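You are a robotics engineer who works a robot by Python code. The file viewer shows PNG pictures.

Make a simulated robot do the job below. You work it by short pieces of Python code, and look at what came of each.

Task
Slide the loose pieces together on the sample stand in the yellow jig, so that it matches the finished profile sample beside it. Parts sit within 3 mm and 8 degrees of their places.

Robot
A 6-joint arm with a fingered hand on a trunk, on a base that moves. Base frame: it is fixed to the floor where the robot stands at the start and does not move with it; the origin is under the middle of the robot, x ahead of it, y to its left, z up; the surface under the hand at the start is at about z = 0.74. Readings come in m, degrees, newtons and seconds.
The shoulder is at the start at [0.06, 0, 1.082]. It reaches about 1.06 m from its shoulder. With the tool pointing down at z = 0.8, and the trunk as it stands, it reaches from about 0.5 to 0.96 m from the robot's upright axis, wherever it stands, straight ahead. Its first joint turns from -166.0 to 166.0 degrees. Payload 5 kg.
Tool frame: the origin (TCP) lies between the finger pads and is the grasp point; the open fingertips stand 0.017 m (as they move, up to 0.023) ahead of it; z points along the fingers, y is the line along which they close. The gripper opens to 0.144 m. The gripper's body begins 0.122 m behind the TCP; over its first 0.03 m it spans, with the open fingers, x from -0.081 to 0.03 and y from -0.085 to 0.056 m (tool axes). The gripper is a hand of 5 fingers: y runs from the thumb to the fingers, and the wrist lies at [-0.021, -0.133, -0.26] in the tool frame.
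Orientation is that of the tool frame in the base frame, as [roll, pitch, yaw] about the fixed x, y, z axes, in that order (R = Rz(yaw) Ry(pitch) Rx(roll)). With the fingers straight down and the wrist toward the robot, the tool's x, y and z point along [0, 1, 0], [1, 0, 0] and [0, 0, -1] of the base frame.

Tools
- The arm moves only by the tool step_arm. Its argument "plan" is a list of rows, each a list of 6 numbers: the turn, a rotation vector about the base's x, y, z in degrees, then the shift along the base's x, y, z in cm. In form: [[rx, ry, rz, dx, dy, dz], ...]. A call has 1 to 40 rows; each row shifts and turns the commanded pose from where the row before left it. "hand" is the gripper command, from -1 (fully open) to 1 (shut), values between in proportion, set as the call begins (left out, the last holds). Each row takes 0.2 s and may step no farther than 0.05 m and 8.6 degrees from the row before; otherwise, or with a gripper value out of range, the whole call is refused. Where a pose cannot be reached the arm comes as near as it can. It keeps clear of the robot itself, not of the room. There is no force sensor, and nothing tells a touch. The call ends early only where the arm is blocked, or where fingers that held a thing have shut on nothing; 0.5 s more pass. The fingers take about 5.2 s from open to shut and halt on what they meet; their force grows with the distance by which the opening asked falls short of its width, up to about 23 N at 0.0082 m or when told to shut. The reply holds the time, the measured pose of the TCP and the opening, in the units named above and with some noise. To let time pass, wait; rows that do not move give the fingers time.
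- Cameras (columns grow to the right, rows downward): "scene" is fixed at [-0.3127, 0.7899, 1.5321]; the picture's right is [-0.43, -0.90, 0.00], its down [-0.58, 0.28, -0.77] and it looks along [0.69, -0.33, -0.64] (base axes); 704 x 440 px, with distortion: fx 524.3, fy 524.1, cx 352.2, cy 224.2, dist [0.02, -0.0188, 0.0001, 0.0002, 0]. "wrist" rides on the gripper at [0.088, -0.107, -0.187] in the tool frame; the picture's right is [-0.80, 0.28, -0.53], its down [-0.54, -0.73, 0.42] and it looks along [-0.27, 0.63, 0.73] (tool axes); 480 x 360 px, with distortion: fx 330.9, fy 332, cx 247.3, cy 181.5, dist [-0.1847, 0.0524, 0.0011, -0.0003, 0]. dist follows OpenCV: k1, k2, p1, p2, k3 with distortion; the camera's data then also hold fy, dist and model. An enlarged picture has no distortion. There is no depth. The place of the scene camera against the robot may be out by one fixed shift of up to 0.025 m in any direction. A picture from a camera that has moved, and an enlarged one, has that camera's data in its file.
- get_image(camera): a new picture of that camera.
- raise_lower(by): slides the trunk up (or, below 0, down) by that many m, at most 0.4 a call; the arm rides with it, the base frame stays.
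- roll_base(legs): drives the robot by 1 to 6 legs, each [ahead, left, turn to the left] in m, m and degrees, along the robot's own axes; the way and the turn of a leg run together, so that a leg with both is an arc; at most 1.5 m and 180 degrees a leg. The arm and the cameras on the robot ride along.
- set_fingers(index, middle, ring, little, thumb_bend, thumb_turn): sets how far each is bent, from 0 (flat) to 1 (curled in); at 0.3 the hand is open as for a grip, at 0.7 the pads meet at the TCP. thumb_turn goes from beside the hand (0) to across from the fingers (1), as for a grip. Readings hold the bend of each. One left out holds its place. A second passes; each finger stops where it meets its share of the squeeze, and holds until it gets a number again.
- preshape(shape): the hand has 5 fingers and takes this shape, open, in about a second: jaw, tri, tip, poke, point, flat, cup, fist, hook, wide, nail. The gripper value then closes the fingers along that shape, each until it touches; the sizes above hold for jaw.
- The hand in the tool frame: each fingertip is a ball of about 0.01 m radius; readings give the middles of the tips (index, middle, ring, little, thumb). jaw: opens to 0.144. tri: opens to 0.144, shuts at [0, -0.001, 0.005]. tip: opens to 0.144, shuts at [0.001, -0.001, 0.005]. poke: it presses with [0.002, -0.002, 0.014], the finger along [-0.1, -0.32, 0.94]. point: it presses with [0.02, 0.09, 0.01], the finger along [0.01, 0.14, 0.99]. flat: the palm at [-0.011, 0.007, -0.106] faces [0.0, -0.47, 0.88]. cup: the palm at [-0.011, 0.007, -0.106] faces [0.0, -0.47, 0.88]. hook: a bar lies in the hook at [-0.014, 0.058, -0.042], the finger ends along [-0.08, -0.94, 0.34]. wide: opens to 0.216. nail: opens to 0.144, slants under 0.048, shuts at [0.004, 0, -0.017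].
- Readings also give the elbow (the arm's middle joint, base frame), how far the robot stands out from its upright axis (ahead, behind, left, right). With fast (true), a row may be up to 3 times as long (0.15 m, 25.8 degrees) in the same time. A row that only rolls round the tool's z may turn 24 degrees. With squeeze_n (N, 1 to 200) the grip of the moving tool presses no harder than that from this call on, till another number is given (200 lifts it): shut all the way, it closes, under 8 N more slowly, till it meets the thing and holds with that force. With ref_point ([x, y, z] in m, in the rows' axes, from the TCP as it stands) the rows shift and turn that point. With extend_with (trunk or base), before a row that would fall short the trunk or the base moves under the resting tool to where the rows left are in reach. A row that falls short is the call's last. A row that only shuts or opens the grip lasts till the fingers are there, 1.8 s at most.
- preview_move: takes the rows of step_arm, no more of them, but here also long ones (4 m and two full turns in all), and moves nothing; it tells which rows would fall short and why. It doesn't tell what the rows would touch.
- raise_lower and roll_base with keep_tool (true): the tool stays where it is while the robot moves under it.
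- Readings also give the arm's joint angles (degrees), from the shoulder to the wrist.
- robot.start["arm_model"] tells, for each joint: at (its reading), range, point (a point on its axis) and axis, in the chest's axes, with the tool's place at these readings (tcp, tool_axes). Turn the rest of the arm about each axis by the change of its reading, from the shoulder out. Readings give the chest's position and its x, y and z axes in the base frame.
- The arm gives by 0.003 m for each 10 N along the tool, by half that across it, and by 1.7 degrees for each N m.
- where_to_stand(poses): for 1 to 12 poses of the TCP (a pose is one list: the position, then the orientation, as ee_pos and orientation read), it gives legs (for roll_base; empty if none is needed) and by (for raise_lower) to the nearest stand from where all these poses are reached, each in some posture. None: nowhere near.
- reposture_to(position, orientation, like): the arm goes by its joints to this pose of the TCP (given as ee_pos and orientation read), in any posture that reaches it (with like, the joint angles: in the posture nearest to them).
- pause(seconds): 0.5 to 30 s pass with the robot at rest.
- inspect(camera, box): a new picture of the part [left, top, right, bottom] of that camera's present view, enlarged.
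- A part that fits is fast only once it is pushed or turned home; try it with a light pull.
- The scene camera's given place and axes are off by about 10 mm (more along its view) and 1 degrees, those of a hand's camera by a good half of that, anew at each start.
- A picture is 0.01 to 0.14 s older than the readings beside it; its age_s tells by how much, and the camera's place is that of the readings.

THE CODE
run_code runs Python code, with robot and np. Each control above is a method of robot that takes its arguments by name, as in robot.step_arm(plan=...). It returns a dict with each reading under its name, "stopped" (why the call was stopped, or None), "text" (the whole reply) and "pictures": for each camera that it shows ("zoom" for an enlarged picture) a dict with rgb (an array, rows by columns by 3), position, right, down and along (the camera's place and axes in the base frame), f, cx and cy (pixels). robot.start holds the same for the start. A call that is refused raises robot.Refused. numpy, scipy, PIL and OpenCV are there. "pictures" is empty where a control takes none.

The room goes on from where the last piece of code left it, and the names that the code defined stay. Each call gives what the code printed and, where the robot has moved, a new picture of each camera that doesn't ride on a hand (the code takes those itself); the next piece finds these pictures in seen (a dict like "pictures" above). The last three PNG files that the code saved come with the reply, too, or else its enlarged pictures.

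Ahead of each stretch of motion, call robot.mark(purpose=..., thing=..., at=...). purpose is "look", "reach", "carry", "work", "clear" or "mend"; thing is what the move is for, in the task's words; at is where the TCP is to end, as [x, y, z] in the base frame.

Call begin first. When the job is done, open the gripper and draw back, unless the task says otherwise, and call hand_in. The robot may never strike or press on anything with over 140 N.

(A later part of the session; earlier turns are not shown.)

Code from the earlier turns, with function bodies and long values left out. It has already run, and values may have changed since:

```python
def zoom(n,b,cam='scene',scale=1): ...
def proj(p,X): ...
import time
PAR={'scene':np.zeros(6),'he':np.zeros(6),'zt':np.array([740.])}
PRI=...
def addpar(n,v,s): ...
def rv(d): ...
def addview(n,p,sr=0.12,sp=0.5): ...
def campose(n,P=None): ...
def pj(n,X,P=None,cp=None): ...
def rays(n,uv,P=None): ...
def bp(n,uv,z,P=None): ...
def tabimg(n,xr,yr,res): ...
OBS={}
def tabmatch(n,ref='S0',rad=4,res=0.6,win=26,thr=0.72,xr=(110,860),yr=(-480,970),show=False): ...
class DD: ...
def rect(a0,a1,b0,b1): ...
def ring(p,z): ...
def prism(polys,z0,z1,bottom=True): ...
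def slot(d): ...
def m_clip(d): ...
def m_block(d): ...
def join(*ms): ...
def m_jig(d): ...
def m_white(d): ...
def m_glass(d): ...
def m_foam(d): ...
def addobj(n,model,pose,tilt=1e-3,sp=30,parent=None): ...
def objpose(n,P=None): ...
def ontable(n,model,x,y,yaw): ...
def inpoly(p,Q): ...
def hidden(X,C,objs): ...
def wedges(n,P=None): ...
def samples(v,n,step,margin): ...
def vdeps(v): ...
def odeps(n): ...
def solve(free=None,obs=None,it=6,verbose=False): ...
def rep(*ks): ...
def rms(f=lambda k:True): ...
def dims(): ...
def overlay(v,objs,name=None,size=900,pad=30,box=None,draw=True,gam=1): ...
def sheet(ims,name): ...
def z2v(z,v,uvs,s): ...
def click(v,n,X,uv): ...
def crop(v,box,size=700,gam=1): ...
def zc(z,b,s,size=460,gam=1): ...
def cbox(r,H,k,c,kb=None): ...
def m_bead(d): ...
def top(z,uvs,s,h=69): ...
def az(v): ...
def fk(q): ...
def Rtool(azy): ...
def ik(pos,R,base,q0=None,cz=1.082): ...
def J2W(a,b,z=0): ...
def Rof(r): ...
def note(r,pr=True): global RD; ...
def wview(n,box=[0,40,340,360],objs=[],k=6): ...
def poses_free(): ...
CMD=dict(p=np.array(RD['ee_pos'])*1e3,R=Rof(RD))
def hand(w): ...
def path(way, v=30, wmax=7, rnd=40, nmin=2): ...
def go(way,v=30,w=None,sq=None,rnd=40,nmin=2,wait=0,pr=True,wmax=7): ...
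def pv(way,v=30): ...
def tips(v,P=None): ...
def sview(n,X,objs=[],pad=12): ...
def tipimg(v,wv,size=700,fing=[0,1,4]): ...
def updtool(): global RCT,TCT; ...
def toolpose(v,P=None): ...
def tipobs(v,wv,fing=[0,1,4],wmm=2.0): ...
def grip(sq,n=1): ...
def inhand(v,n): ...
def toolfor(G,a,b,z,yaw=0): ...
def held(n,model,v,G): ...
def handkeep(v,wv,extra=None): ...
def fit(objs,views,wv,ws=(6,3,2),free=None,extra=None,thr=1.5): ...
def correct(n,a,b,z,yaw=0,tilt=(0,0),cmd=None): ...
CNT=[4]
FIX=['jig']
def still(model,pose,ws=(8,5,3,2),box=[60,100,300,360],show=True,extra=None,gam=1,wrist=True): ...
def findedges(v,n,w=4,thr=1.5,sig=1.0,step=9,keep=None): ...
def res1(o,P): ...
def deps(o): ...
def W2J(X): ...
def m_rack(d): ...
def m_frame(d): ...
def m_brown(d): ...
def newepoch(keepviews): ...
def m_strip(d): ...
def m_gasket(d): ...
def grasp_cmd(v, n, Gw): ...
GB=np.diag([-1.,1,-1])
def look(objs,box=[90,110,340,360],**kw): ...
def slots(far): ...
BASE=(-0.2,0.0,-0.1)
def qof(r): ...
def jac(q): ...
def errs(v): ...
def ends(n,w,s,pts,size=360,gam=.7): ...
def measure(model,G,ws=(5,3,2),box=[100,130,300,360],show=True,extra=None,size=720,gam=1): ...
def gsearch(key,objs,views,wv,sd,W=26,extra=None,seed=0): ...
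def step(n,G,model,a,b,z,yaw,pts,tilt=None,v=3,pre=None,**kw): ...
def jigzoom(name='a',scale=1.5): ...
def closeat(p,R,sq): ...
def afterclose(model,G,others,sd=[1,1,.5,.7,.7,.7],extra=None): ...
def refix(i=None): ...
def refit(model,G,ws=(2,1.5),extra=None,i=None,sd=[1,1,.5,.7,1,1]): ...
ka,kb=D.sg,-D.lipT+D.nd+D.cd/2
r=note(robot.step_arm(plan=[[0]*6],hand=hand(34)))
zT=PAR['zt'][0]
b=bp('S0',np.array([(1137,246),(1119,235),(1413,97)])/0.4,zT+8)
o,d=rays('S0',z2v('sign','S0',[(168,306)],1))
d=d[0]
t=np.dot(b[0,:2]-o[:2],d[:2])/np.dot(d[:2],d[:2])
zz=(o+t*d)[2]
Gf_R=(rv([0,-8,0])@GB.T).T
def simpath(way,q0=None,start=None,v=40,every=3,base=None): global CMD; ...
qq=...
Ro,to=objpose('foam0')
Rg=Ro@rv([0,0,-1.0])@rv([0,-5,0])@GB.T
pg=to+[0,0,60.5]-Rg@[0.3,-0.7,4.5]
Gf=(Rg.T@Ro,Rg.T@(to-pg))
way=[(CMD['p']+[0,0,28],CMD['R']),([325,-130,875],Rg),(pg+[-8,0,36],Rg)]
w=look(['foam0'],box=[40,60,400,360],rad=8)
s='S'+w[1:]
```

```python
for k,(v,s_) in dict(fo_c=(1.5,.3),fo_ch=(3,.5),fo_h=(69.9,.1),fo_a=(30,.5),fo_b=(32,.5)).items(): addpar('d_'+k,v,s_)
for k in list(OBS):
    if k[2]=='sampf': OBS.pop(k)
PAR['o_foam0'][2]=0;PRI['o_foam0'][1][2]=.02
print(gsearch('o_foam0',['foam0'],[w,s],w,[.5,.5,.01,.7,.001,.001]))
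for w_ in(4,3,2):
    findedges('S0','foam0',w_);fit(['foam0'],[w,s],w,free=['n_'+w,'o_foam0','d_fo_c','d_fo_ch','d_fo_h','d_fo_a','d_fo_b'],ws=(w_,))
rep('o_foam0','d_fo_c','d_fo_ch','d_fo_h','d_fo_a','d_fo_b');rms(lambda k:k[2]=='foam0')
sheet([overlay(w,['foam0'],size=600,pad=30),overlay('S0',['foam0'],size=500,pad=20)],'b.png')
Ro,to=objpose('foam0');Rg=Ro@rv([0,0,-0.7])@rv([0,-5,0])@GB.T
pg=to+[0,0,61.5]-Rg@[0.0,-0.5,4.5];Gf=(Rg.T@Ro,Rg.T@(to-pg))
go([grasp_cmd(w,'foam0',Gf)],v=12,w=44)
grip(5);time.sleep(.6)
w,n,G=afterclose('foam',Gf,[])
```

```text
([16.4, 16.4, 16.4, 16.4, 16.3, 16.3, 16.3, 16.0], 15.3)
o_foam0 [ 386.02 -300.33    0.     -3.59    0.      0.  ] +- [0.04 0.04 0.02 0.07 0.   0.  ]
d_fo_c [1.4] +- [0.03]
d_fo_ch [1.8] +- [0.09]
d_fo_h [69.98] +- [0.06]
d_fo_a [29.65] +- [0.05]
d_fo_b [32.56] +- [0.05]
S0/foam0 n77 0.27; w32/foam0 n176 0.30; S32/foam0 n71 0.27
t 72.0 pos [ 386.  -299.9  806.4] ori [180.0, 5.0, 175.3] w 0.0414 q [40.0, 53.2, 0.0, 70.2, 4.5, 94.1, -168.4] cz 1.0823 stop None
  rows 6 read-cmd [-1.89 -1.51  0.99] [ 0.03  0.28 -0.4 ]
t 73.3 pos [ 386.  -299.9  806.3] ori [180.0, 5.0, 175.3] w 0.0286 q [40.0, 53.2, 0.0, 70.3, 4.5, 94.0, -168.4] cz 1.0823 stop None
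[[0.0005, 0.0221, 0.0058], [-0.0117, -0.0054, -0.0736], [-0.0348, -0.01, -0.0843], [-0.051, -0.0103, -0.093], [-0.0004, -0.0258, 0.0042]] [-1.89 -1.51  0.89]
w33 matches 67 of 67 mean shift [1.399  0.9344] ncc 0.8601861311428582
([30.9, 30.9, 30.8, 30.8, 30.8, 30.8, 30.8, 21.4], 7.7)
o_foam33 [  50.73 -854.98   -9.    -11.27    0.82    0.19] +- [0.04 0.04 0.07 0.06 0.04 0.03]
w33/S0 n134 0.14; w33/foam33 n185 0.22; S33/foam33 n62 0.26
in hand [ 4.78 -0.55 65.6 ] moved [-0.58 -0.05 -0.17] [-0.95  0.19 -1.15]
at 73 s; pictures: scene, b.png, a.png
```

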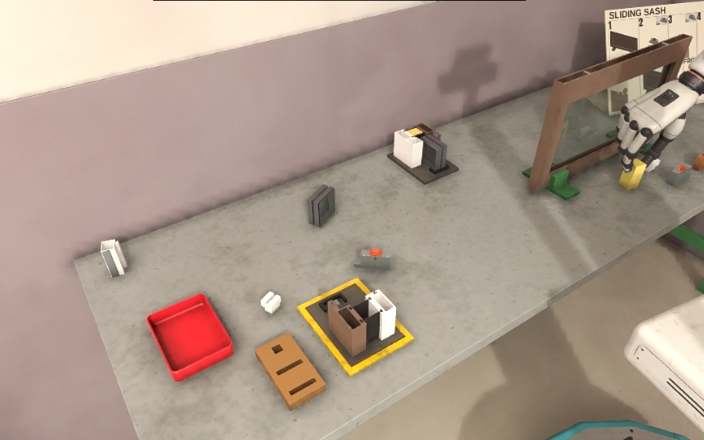

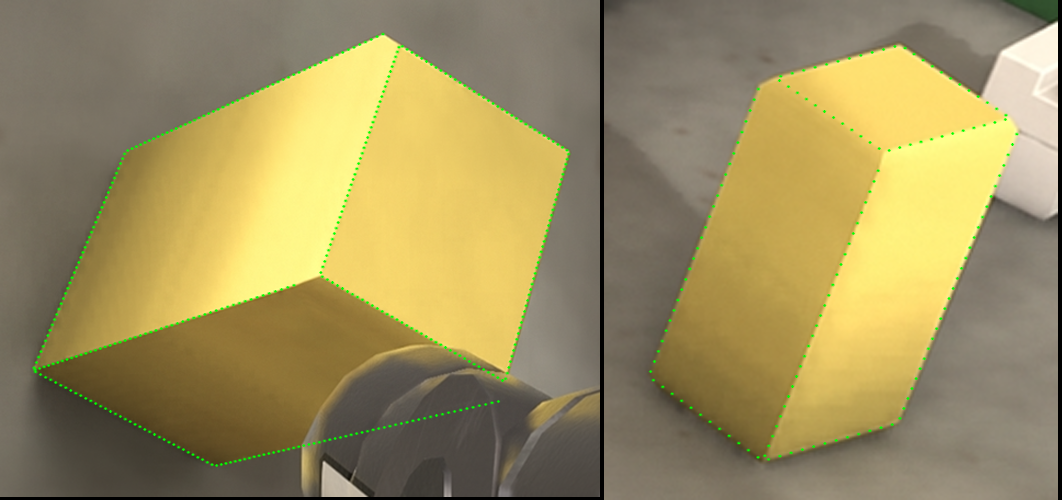

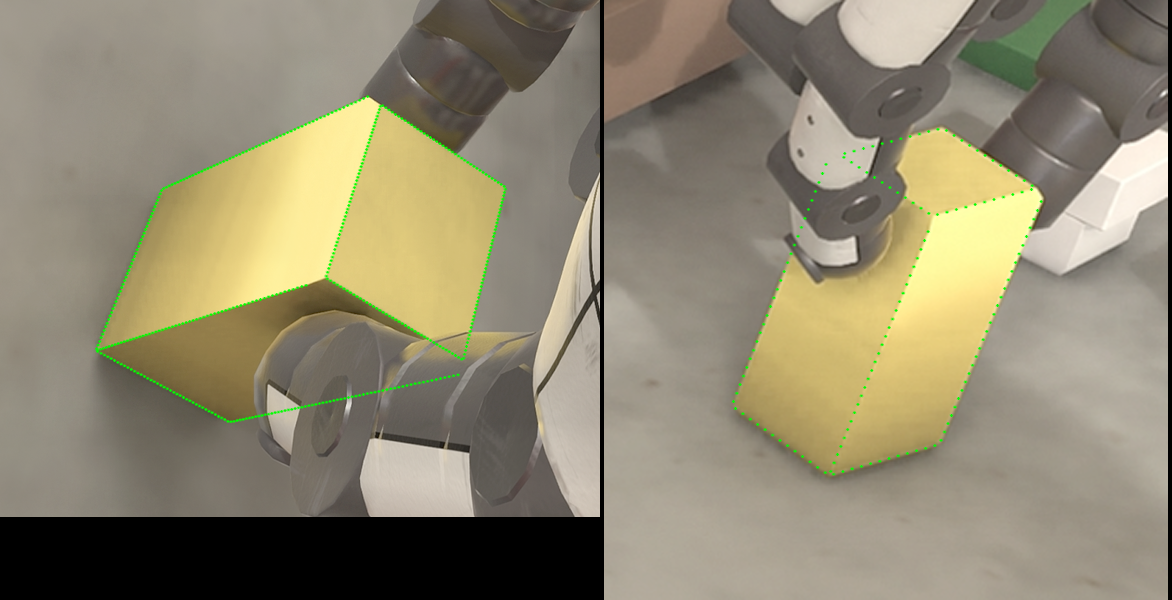

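```python
fa,fb=26.05,-45.85
pt,Rt=toolfor(G,fa,fb+0.5,75,0)
robot.mark(purpose='carry',thing='yellow foam',at=list(toolfor(G,fa,fb,22,0)[0]/1e3))
p0=CMD['p'].copy()
way=[(p0+[-6,3,50],CMD['R']),([325,-130,900],CMD['R']),(np.r_[pt[:2],916],Rt),(pt,Rt)]
simpath(way,every=0)
go(way,v=42,rnd=50);time.sleep(.6)
FP=[(-15,16,-1),(-15,-16,-1)]
n,G=measure('foam',G,size=600);i=CNT[0];ends(n,'w%d'%i,'S%d'%i,FP);print(np.array(RD['fingertips'])[[0,4]].ravel()*1e3)
```

```text
[239. 498. 890.] [ -43.   27.  102.   39.   40. -103.] 0.0
  max step 7.9
t 79.3 pos [237.7 496.2 890.8] ori [-179.1, 5.2, -173.4] w 0.0274 q [-43.3, 26.0, 0.0, 102.9, 39.3, 40.0, -103.3] cz 1.0817 stop None
  rows 24 read-cmd [-1.08 -1.49  1.03] [-0.05 -0.01 -0.16]
w34 matches 24 of 24 mean shift [-1.6511  1.1277] ncc 0.9377460504571596
stand moved [-0.04 -0.02  0.05] white [ 26.35 -77.36  -0.03]
if unmoved in hand [ 24.75 -45.63  76.39  -0.08   0.01  -0.03]
([37.5, 37.4, 37.4, 37.4, 37.4, 37.4, 37.4, 26.3], 10.5)
o_foam34 [ 24.96 -44.65  75.99  -1.29   0.57  -0.09] +- [0.03 0.03 0.05 0.05 0.03 0.03]
w34/S0 n48 0.11; S34/jig n224 0.22; S34/white10 n108 0.36; w34/jig n279 0.36; w34/white10 n409 0.51; w34/foam34 n187 0.29; S34/foam34 n85 0.32
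moved in hand [-0.14  0.99  0.4 ] [-0.45 -0.03  1.27]  tool-cmd (jig axes) [-1.34 -0.28  1.39] [ 0.01 -0.03 -0.03]
[  0.2  23.1   6.1   0.2 -26.6   4.9]
at 79 s; pictures: scene, a.png, b.png
```

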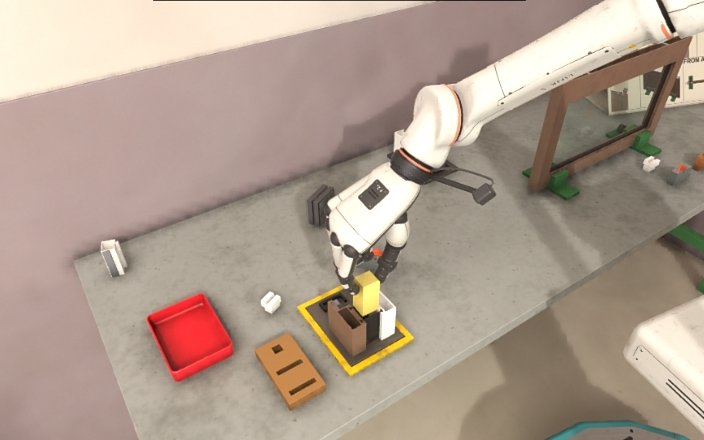

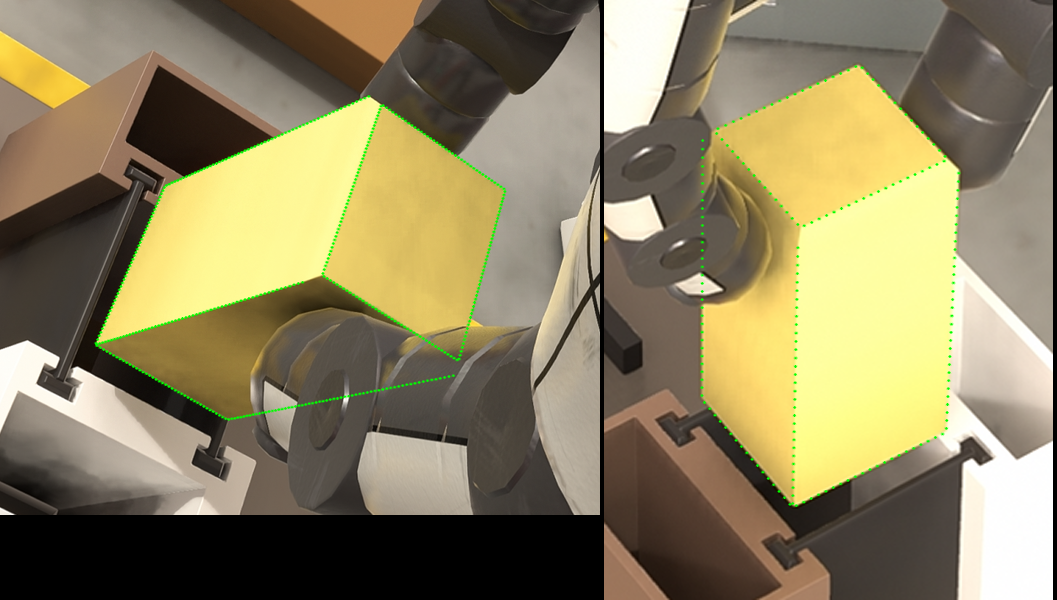

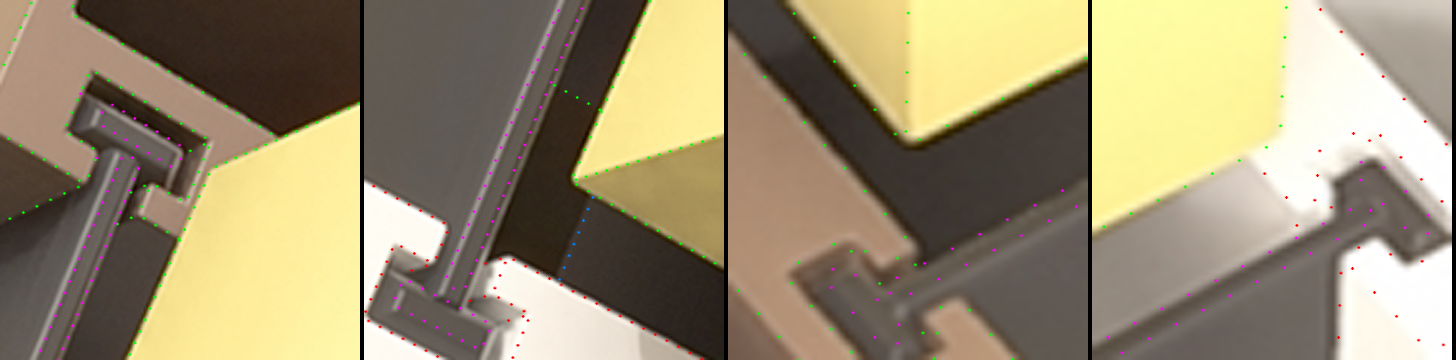

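```python
robot.mark(purpose='work',thing='yellow foam',at=list((CMD['p']-[0,0,54])/1e3))
n,G=step(n,G,'foam',fa,fb,64,-0.3,FP,pre=73,v=3.5,tilt=(0.3,-0.09))
q=PAR['o_'+n]
if q[2]<65.5 and abs(q[4:]).max()<2.5:
    go([correct(n,fa,fb,22.5,0.0,(0,0))],v=10);time.sleep(.5)
    jigzoom(scale=1.2)
```

```text
t 80.7 pos [239.7 495.3 877.9] ori [-179.0, 5.1, -172.4] w 0.0275 q [-43.1, 27.5, 0.0, 102.6, 40.6, 39.8, -105.6] cz 1.0817 stop None
  rows 6 read-cmd [-0.28 -1.67  0.13] [ 0.11  0.12 -0.16]
[  0.2  23.1   6.1  -0.3 -26.3   4.5]
w35 matches 21 of 21 mean shift [-0.0332 -0.2968] ncc 0.8617608206612724
stand moved [-0.02  0.01 -0.  ] white [ 26.35 -77.36  -0.05]
if unmoved in hand [ 26.32 -45.08  63.35  -0.53   0.48   0.01]
([28.4, 28.4, 28.4, 28.4, 28.4, 28.3, 28.3, 28.1], 25.9)
o_foam35 [ 26.41 -45.26  63.39  -0.56   0.32  -0.07] +- [0.04 0.05 0.06 0.06 0.05 0.04]
w35/S0 n42 0.13; S35/jig n223 0.27; S35/white10 n107 0.33; w35/jig n287 0.41; w35/white10 n415 0.50; w35/foam35 n159 0.38; S35/foam35 n64 0.33
moved in hand [-0.1  -0.18 -0.03] [ 0.15 -0.08  0.02]  tool-cmd (jig axes) [-0.98  0.29  0.75] [ 0.18  0.06 -0.27]
t 82.5 pos [238.6 496.8 837.4] ori [-178.5, 4.8, -172.1] w 0.0288 q [-43.1, 31.7, 0.0, 102.6, 45.3, 37.6, -110.6] cz 1.0817 stop None
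  rows 7 read-cmd [-1.14  0.09  0.52] [-0.1   0.32 -0.47]
a {'f': 2898.9, 'cx': 281.2, 'cy': -297.6} (442, 704, 3)
at 83 s; pictures: scene, b.png, a.png
```

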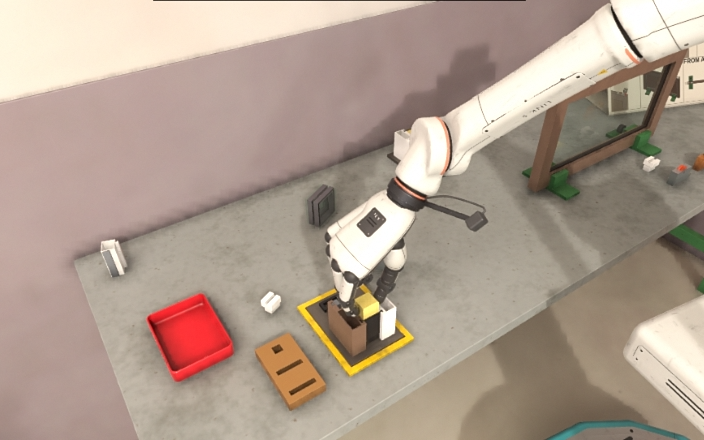

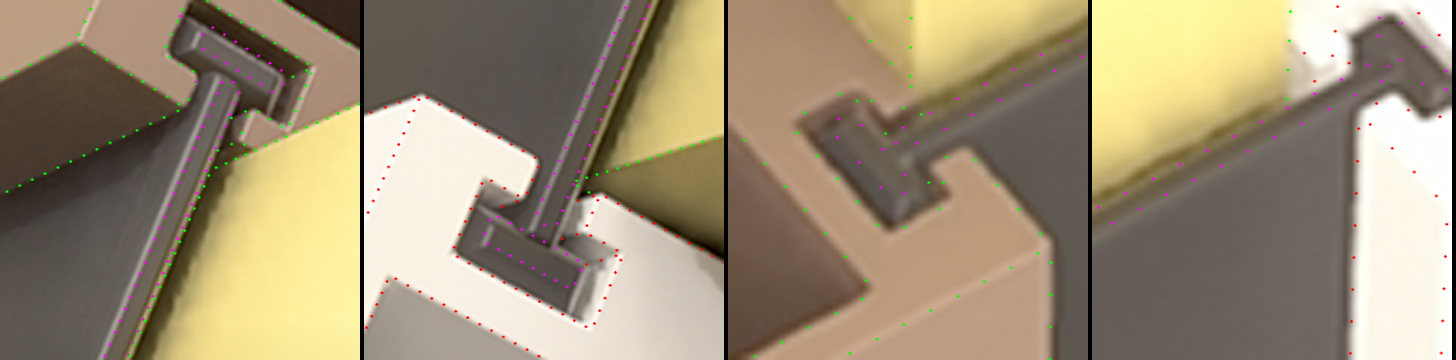

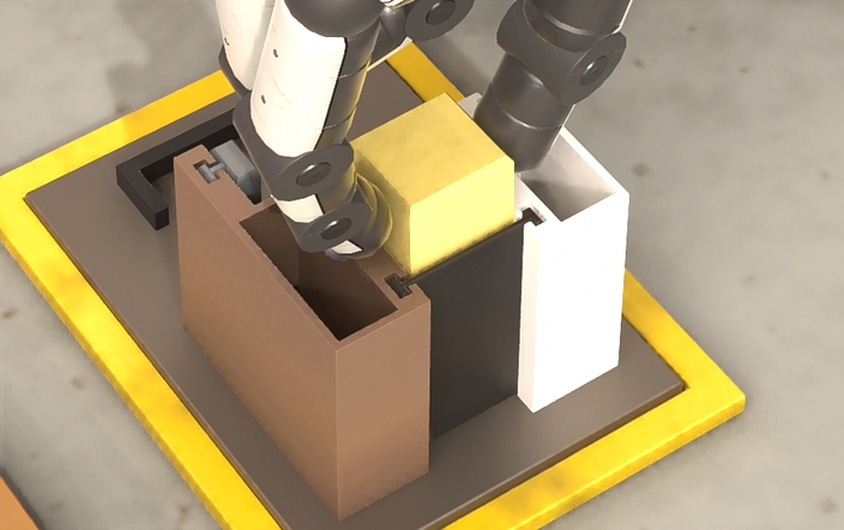

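```python
robot.mark(purpose='clear',thing='yellow foam',at=list(CMD['p']/1e3))
r=note(robot.step_arm(plan=[[0]*6],hand=hand(44)));time.sleep(0.6)
jigzoom('b',1.0)
```

```text
t 84.0 pos [238.5 496.5 837.4] ori [-178.5, 4.8, -172.0] w 0.0442 q [-43.1, 31.7, 0.0, 102.6, 45.2, 37.6, -110.5] cz 1.0817 stop None
b {'f': 2898.9, 'cx': 281.2, 'cy': -297.6} (442, 704, 3)
at 84 s; pictures: scene, b.png
```

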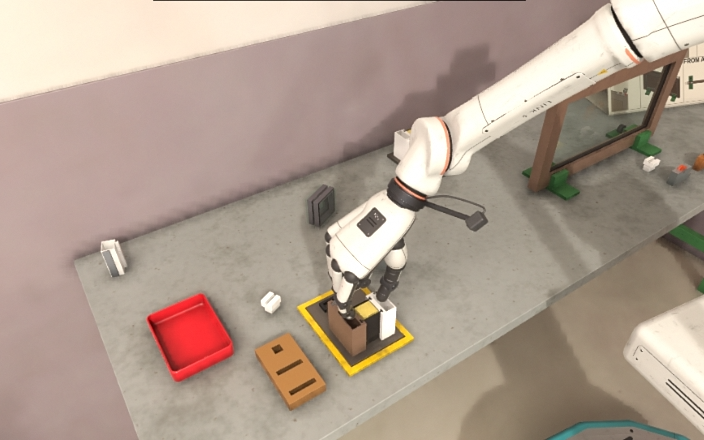

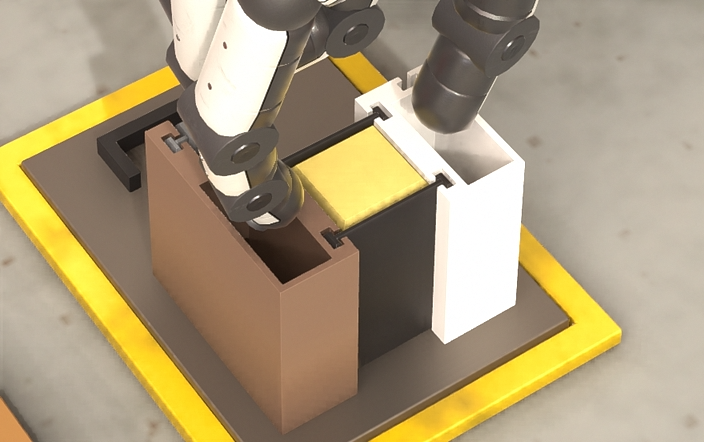

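```python
addobj('foamF','foam',[fa,fb,0,0],parent='jig',tilt=1,sp=2);FIX.append('foamF')
Ro,to=objpose('glass0');Gg=(GB,np.array([14.0,-1.0,62.0]));Rg=Ro@GB.T;pg=to-Rg@Gg[1];print(pg)
robot.mark(purpose='reach',thing='glass unit',at=list(pg/1e3))
go([(CMD['p']+[0,0,18],CMD['R']),(CMD['p']+[45,-8,36],Rtool(93))],v=24,rnd=15)
r=note(robot.preshape(shape='tri'))
way=[(pg+[-15,0,68],Rg),(pg+[0,0,42],Rg)];simpath(way+[(pg,Rg)],every=0)
go(way,v=28,w=56);time.sleep(.6)
w=look(['glass0'],box=[40,60,340,360],rad=8);s='S'+w[1:];sview(s,np.r_[wedges('glass0').reshape(-1,3),tips(w)[[0,4]]],pad=8)
print(gsearch('o_glass0',['glass0'],[w,s],w,[.5,.5,.02,.7,.001,.001]));fit(['glass0'],[w,s],w,free=['n_'+w,'o_glass0'],ws=(2.5,2));rep('n_'+w,'o_glass0');print(inhand(w,'glass0'),RD['fingertips'])
sheet([overlay(w,['glass0'],size=900,pad=70)],'a.png')
```

```text
[609.0319 422.5025 802.0645]
t 85.6 pos [283.5 487.8 873.5] ori [-179.9, -0.1, -177.1] w 0.0443 q [-38.1, 33.1, 0.0, 94.9, 37.8, 46.7, -103.0] cz 1.0817 stop None
  rows 6 read-cmd [-1.24 -0.91  0.62] [-0.11  0.09 -0.1 ]
t 86.5 pos [283.3 487.9 873.4] ori [-180.0, 0.1, -177.1] w 0.1354 q [-38.2, 33.0, 0.0, 95.0, 37.8, 46.5, -103.0] cz 1.0817 stop None
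   [609. 423. 802.] [-27.  66.  47.   2.  35. -26.] 0.0
  max step 11.3
t 90.1 pos [608.3 419.1 845.3] ori [-179.8, -0.2, 125.9] w 0.0563 q [-26.4, 61.6, 0.0, 49.1, 0.7, 38.6, -26.3] cz 1.081 stop None
  rows 15 read-cmd [-0.73 -3.4   1.24] [0.05 0.28 0.22]
w36 matches 206 of 207 mean shift [ 0.811  -0.3312] ncc 0.9113022123725669
([46.4, 45.2, 44.3, 44.3, 44.2, 44.2, 43.6, 43.4], 43.6)
n_w36 [ 0.09  0.06 -0.11  0.96 -0.94 -0.44] +- [0.01 0.02 0.01 0.04 0.03 0.06]
o_glass0 [600.14 433.29   0.02 -54.36   0.     0.  ] +- [0.04 0.02 0.04 0.03 0.   0.  ]
(array([[-1.    , -0.0027,  0.0031],
       [-0.0028,  1.    , -0.0051],
       [-0.003 , -0.0051, -1.    ]]), array([ 16.2752,   2.3717, 104.8888])) [[0.012, 0.0377, 0.0063], [-0.0125, 0.0375, 0.0055], [-0.0352, -0.0101, -0.0782], [-0.0518, -0.0112, -0.0882], [-0.0006, -0.0391, 0.0039]]
at 90 s; pictures: scene, a.png
```

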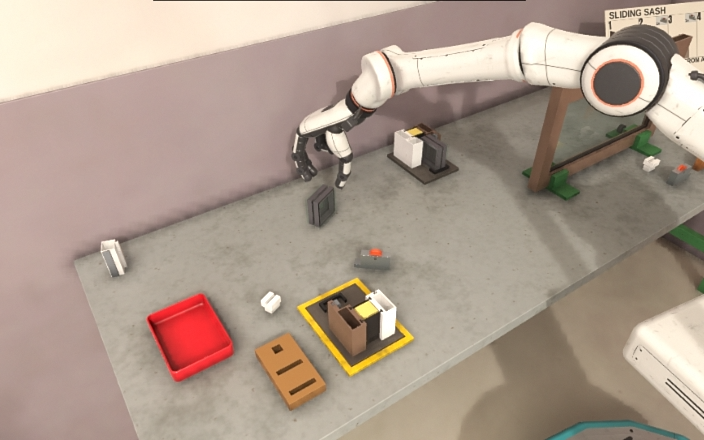

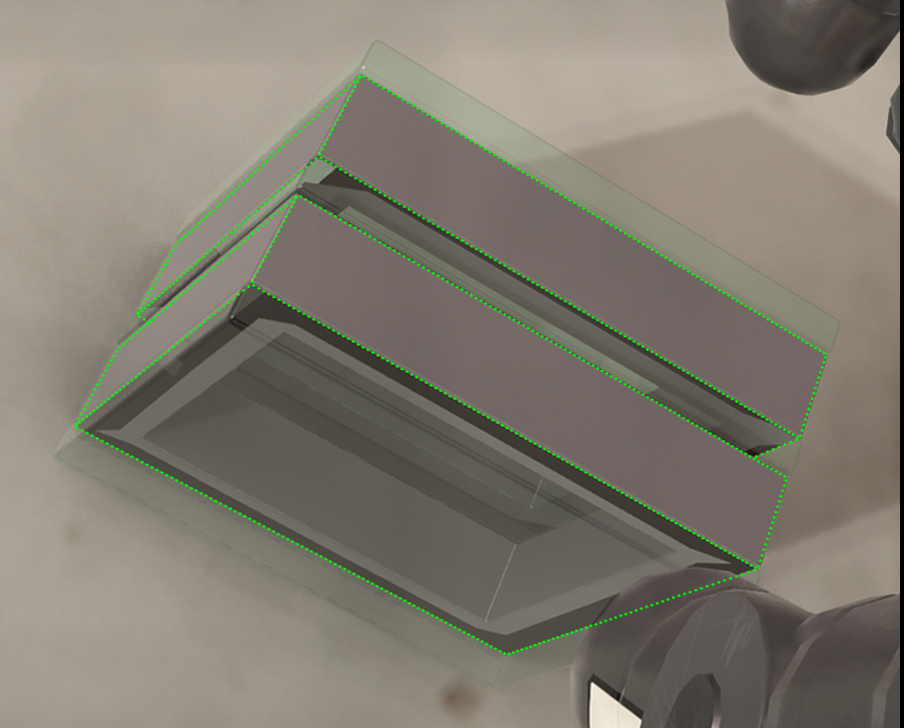

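```python
Gg=(GB,np.array([14.0,-0.9,63.0]))
go([grasp_cmd(w,'glass0',Gg)],v=12,w=49)
grip(14);time.sleep(.6)
w,n,G=afterclose('glass',Gg,[])
```

```text
t 91.9 pos [608.2 423.5 803.5] ori [179.8, 0.1, 125.3] w 0.0496 q [-26.9, 64.6, 0.0, 49.8, 2.0, 33.5, -24.7] cz 1.081 stop None
  rows 6 read-cmd [-1.5  -2.68  1.28] [ 0.01  0.12 -0.22]
t 93.6 pos [608.6 423.5 803.7] ori [179.6, 0.1, 125.4] w 0.0323 q [-26.9, 64.6, 0.0, 49.8, 2.1, 33.4, -24.7] cz 1.081 stop None
[[0.0123, 0.026, 0.0059], [-0.0128, 0.0276, 0.006], [-0.0351, -0.0094, -0.0879], [-0.0521, -0.0093, -0.0969], [0.0003, -0.0276, 0.0039]] [-1.1  -2.68  1.48]
w37 matches 72 of 72 mean shift [-1.0691  1.1735] ncc 0.8831990460554758
([44.4, 44.4, 44.4, 44.4, 44.4, 44.4, 44.4, 36.9], 15.3)
o_glass37 [ 372.41 -161.7    -8.56  -62.28    0.11    0.23] +- [0.04 0.03 0.08 0.03 0.02 0.03]
w37/S0 n144 0.11; w37/glass37 n437 0.41; S37/glass37 n142 0.42
in hand [13.8  -1.43 62.86] moved [-0.2  -0.53 -0.14] [ 0.23  0.4  -1.01]
at 94 s; pictures: scene, a.png
```

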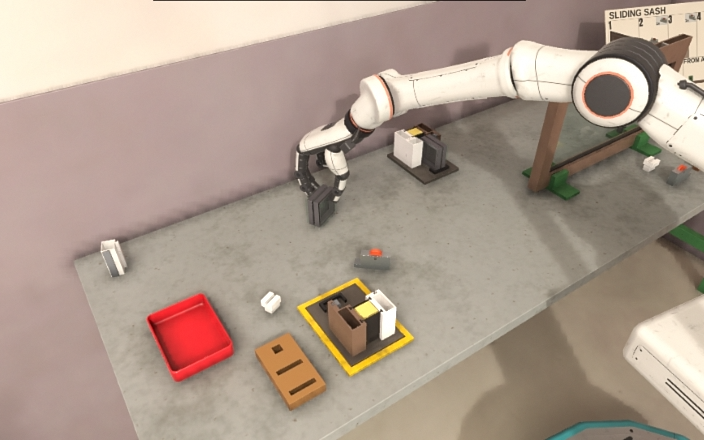

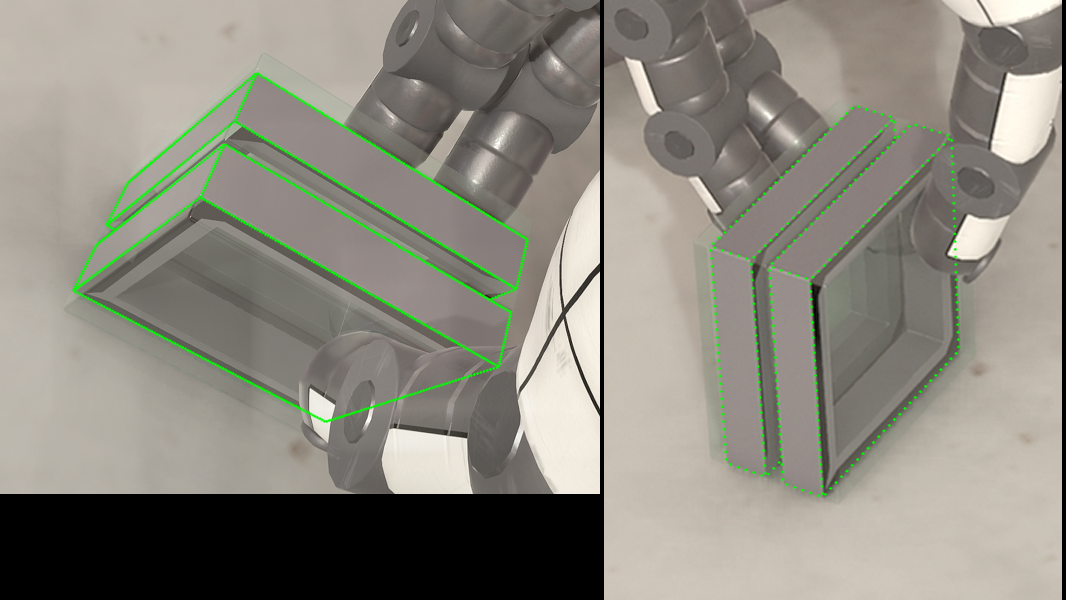

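```python
rep('o_sampg','o_sampb')
ga,gb=92.7,-36.84
pt,Rt=toolfor(G,ga+1.5,gb-3,17,0);pm,_=toolfor(G,ga+55,gb-12,45,0)
robot.mark(purpose='carry',thing='glass unit',at=list(toolfor(G,ga,gb,0,0)[0]/1e3))
way=[(CMD['p']+[0,0,60],CMD['R']),(pm,Rt),(toolfor(G,ga+1.5,gb-4,32,0)[0],Rt),(pt,Rt)];simpath(way,every=0)
go(way,v=26,rnd=35,wmax=6);time.sleep(.6)
GP=[(34,17,0),(34,-17,68)]
n,G=measure('glass',G,size=750,box=[100,110,330,360])
```

```text
o_sampg [ 92.57 -36.55   0.04   0.16   0.     0.  ] +- [0.12 0.1  0.08 0.1  0.   0.  ]
o_sampb [ 64.86 -76.25   0.02   0.02   0.     0.  ] +- [0.12 0.08 0.09 0.09 0.   0.  ]
   [320. 515. 829.] [ -38.   45.   82.   36.   51. -107.] 0.0
  max step 11.4
t 97.7 pos [318.4 513.9 828.7] ori [179.9, 0.0, -172.5] w 0.0323 q [-37.7, 44.3, 0.0, 82.9, 35.9, 50.8, -107.4] cz 1.0811 stop None
  rows 18 read-cmd [-1.34 -1.08 -0.28] [-0.18  0.38 -0.15]
w38 few 1
stand moved [ 0.1   0.07 -0.07] white [ 26.26 -77.74   0.33]
if unmoved in hand [ 91.87 -40.34  16.86  -0.08  -0.03   0.43]
([37.8, 37.7, 37.6, 37.6, 37.6, 37.6, 37.5, 30.1], 13.0)
o_glass38 [ 92.98 -40.58  16.53  -1.16  -0.8   -0.91] +- [0.03 0.03 0.04 0.03 0.02 0.03]
S38/jig n189 0.34; S38/white10 n137 0.37; w38/jig n510 0.59; w38/white10 n320 0.34; w38/glass38 n425 0.71; S38/glass38 n116 0.46
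moved in hand [-1.12 -0.22  0.34] [ 0.76 -1.36  1.08]  tool-cmd (jig axes) [-1.79 -0.57 -0.24] [-0.03  0.43 -0.15]
at 98 s; pictures: scene, a.png
```

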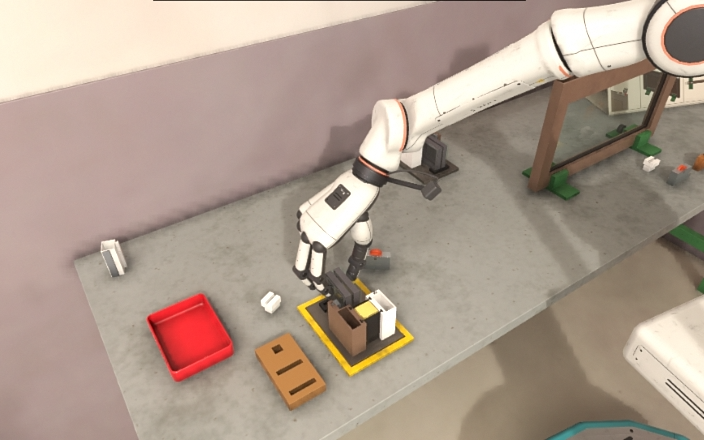

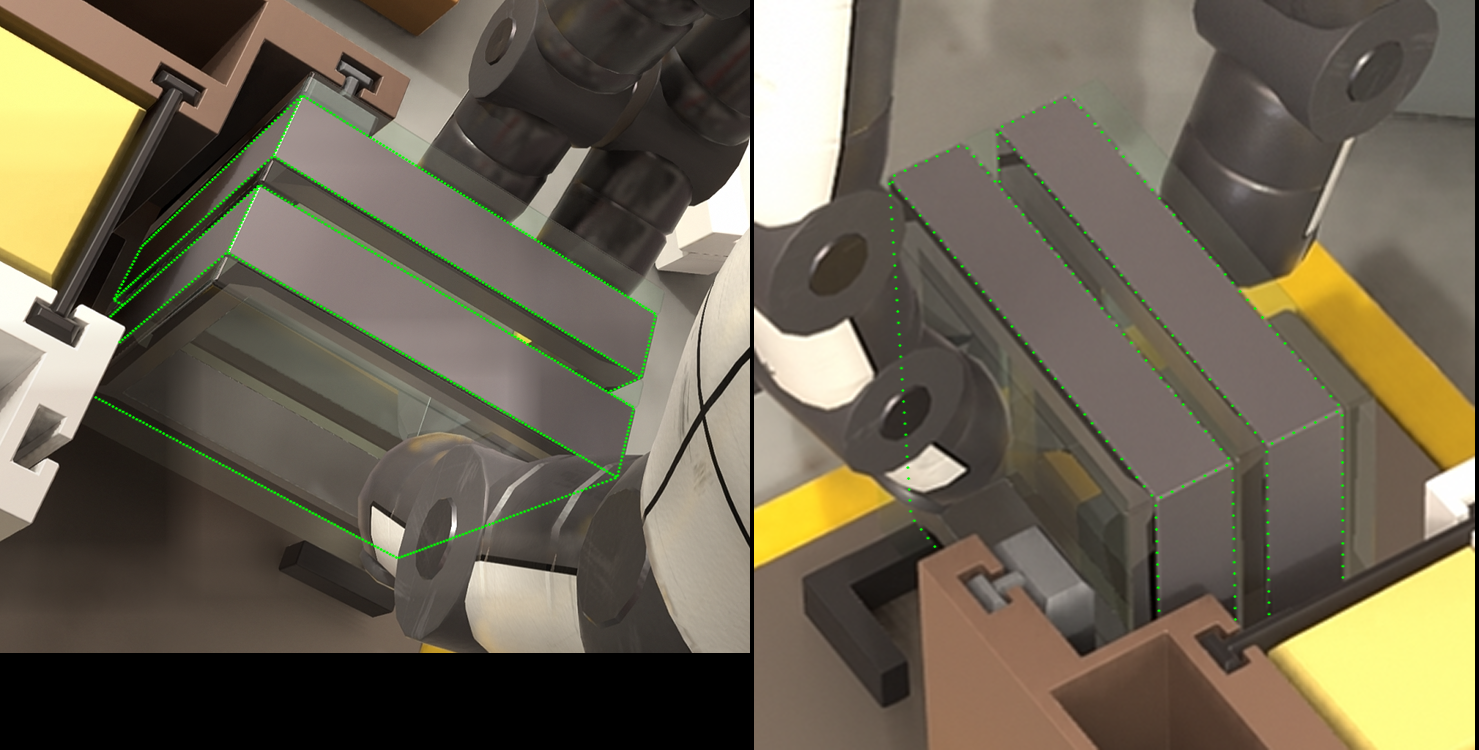

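```python
n,G=step(n,G,'glass',91.9,gb-0.2,9.8,0,GP,pre=13.5,v=3,tilt=(0,0),box=[100,110,330,360])
```

```text
t 99.0 pos [318.5 515.9 823.6] ori [179.1, -0.5, -171.5] w 0.0323 q [-37.4, 45.6, 0.0, 81.8, 36.7, 52.2, -109.5] cz 1.0811 stop None
  rows 5 read-cmd [-0.69 -1.99  1.56] [-0.13 -0.03 -0.31]
[ 12.6  27.1   6.    0.3 -27.6   3.9]
w39 few 1
stand moved [-0.04  0.06  0.02] white [ 26.2  -77.71   0.29]
if unmoved in hand [ 92.85 -37.42  10.96  -0.17   0.05  -0.31]
([36.6, 36.6, 36.6, 36.6, 36.6, 36.5, 36.5, 36.3], 34.7)
o_glass39 [ 92.88 -37.48  11.08  -0.21   0.07  -0.35] +- [0.03 0.04 0.04 0.03 0.03 0.03]
S39/jig n184 0.29; S39/white10 n137 0.38; w39/jig n504 0.58; w39/white10 n325 0.33; w39/glass39 n419 0.76; S39/glass39 n108 0.43
moved in hand [-0.03 -0.05 -0.12] [-0.01 -0.04  0.04]  tool-cmd (jig axes) [-1.18 -0.98  1.01] [ 0.01  0.13 -0.29]
at 99 s; pictures: scene, b.png
```

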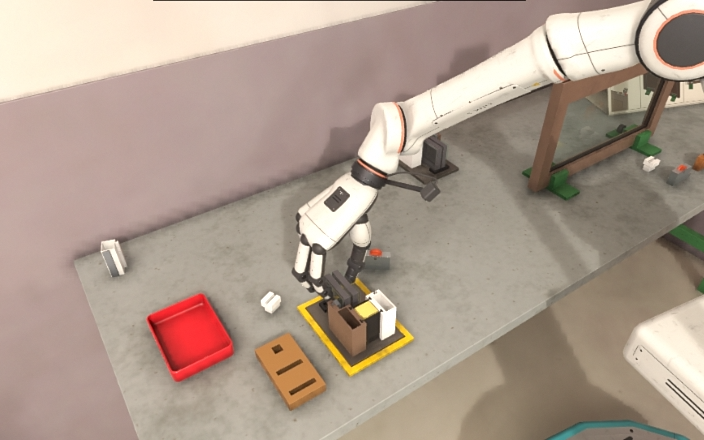

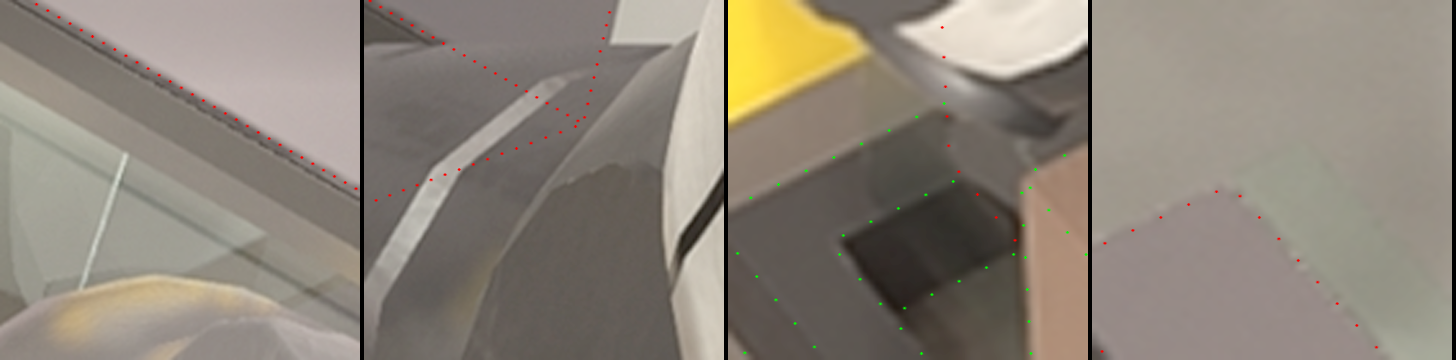

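```python
n,G=step(n,G,'glass',92.0,gb,5,-0.1,GP,pre=9.2,v=2.5,box=[100,110,330,360])
q=PAR['o_'+n]
if q[2]<6.3 and abs(q[4:]).max()<1.2:
    go([correct(n,92.5,gb,-0.2,q[3],q[4:])],v=3);time.sleep(.5)
    n,G=measure('glass',G,size=600,box=[100,110,330,360])
```

```text
t 100.2 pos [316.2 515.7 816.9] ori [179.1, -0.5, -171.5] w 0.0324 q [-37.4, 46.2, 0.0, 81.8, 37.3, 51.7, -110.0] cz 1.0811 stop None
  rows 4 read-cmd [-2.02 -2.71  0.94] [-0.13 -0.03 -0.42]
[ 11.3  26.1   5.9   0.3 -27.6   3.9]
w40 few 1
stand moved [ 0.02  0.   -0.01] white [ 26.24 -77.75   0.32]
if unmoved in hand [ 92.38 -37.1    4.65  -0.17   0.06  -0.35]
([33.1, 33.1, 33.0, 32.9, 32.7, 32.7, 32.5, 32.5], 19.3)
o_glass40 [ 92.55 -37.01   4.38   0.14   0.32  -0.5 ] +- [0.04 0.04 0.04 0.03 0.03 0.03]
S40/jig n184 0.29; S40/white10 n137 0.36; w40/jig n482 0.57; w40/white10 n343 0.30; w40/glass40 n405 0.97; S40/glass40 n99 0.55
moved in hand [-0.17  0.08  0.28] [-0.25 -0.14 -0.31]  tool-cmd (jig axes) [-0.78 -1.26  0.67] [ 0.01  0.12 -0.37]
t 100.8 pos [317.4 516.9 811.5] ori [179.0, -0.6, -171.1] w 0.0323 q [-37.4, 46.8, 0.0, 81.4, 37.3, 52.0, -110.5] cz 1.0811 stop None
  rows 2 read-cmd [-0.74 -1.68  0.11] [-0.05  0.08 -0.02]
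w41 few 1
stand moved [-0.02  0.01 -0.  ] white [ 26.27 -77.76   0.33]
if unmoved in hand [ 92.83 -36.85   0.31   0.66   0.27  -0.49]
([32.9, 32.7, 32.7, 32.6, 32.6, 32.6, 32.6, 32.4], 27.5)
o_glass41 [ 92.45 -36.89   0.51   0.64   0.25  -0.11] +- [0.04 0.03 0.04 0.03 0.03 0.04]
S41/jig n179 0.31; S41/white10 n138 0.37; w41/jig n476 0.55; w41/white10 n354 0.28; w41/glass41 n399 0.77; S41/glass41 n97 0.53
moved in hand [ 0.38 -0.04 -0.19] [0.02 0.38 0.02]  tool-cmd (jig axes) [-0.47 -1.09  1.17] [-0.03  0.13  0.15]
at 101 s; pictures: scene, b.png, a.png
```

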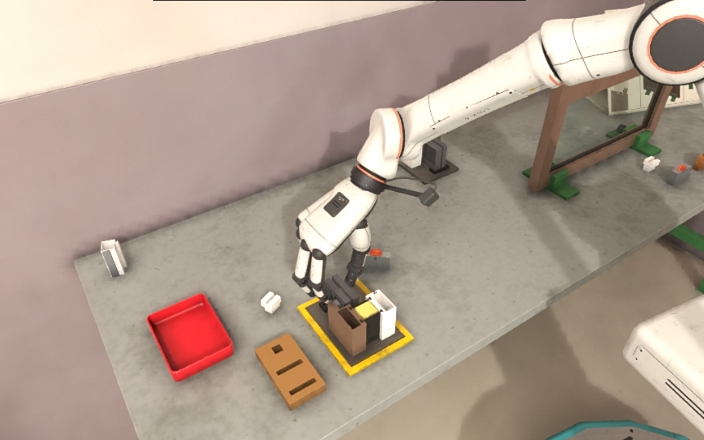

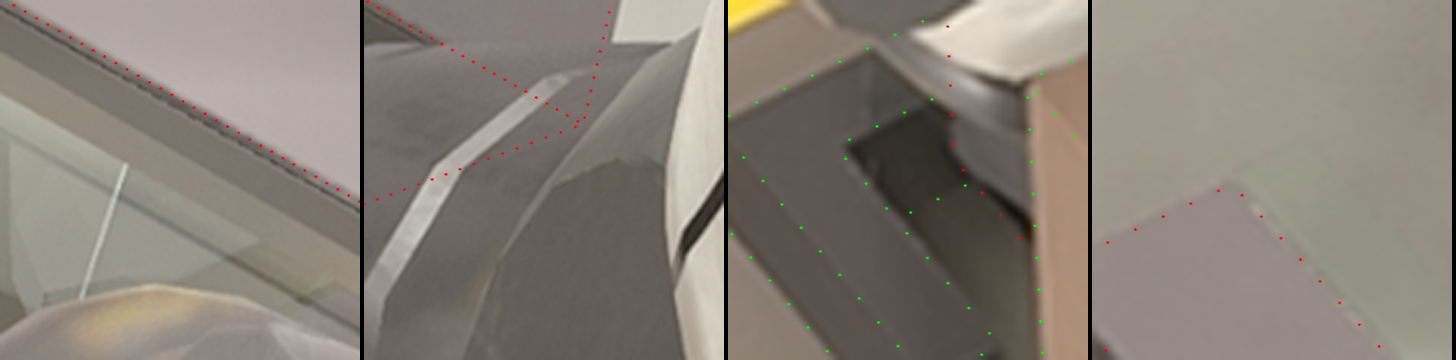

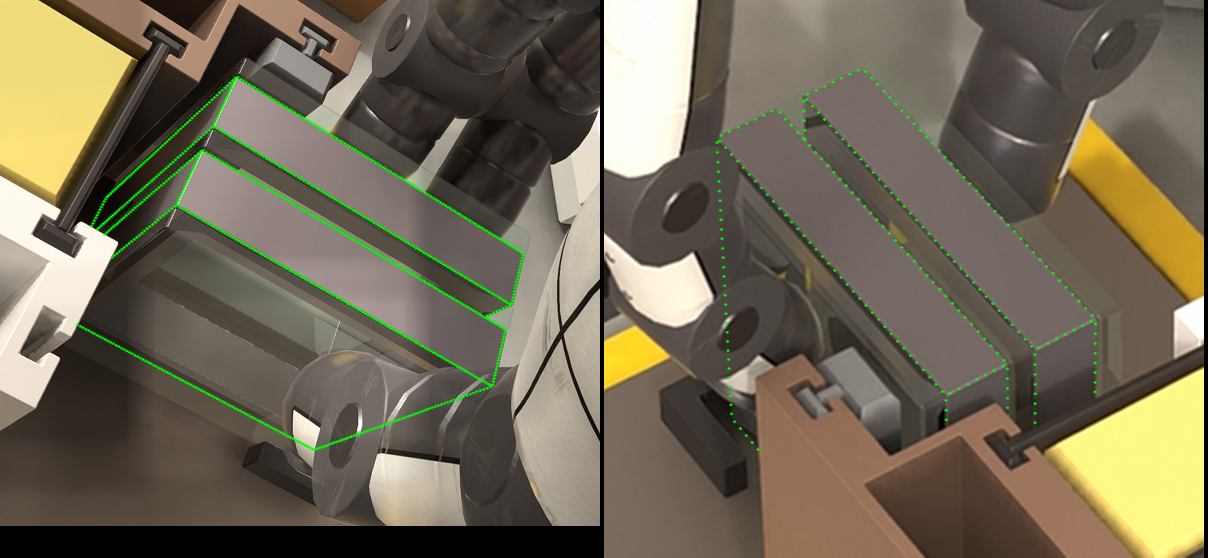

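```python
go([correct(n,92.6,-36.6,0.0,-0.1,(0.1,-0.1))],v=3)
robot.mark(purpose='clear',thing='glass unit',at=list((CMD['p']+[0,0,60])/1e3))
r=note(robot.step_arm(plan=[[0]*6],hand=hand(54)));print(r['fingertips'])
go([(CMD['p']+[0,0,60],CMD['R'])],v=18);time.sleep(.5)
n=still('glass',[92.6,-36.7,0,0,0,0],ws=(4,3,2,1.5),box=[100,110,330,360])
print('wall',bp('S0',np.array([(33,410),(300,312),(700,163)])/0.4,PAR['zt'][0]))
```

```text
t 101.4 pos [317.2 517.2 811.2] ori [179.2, -0.7, -171.9] w 0.0323 q [-37.5, 46.7, 0.0, 81.7, 37.5, 51.3, -109.6] cz 1.0811 stop None
  rows 2 read-cmd [-1.08 -1.68  0.33] [-0.11  0.16 -0.07]
t 103.1 pos [317.7 516.9 811.1] ori [179.2, -0.6, -171.8] w 0.052 q [-37.5, 46.7, 0.0, 81.7, 37.6, 51.3, -109.7] cz 1.0811 stop None
[[0.0117, 0.0373, 0.0057], [-0.012, 0.0369, 0.0069], [-0.0354, -0.0095, -0.0791], [-0.0517, -0.0103, -0.0893], [0.0002, -0.039, 0.0048]]
t 104.8 pos [316.9 516.4 872.8] ori [179.2, -0.6, -171.8] w 0.052 q [-37.5, 41.4, 0.0, 81.3, 32.1, 55.7, -105.1] cz 1.0811 stop None
  rows 6 read-cmd [-1.38 -2.48  1.93] [-0.09  0.06  0.03]
w42 matches 14 of 14 mean shift [-0.3758  2.025 ] ncc 0.9350215026310512
n_w42 [ 0.05  0.07 -0.04 -0.28  0.56  0.48] +- [0.01 0.02 0.01 0.03 0.03 0.06]
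o_glass42 [ 92.03 -36.88   0.35   0.06   0.08   0.03] +- [0.05 0.03 0.04 0.03 0.03 0.04]
w42/S0 n28 0.10; w42/jig n456 0.58; S42/glass42 n111 0.37; w42/glass42 n362 0.74
tool-cmd (jig axes) [-1.09 -1.22  1.62] [-0.01  0.2   0.04]
wall [[690.4596 966.5431 740.0214]
 [727.8347 723.3214 740.0214]
 [803.0819 258.7347 740.0214]]
at 105 s; pictures: scene, a.png
```

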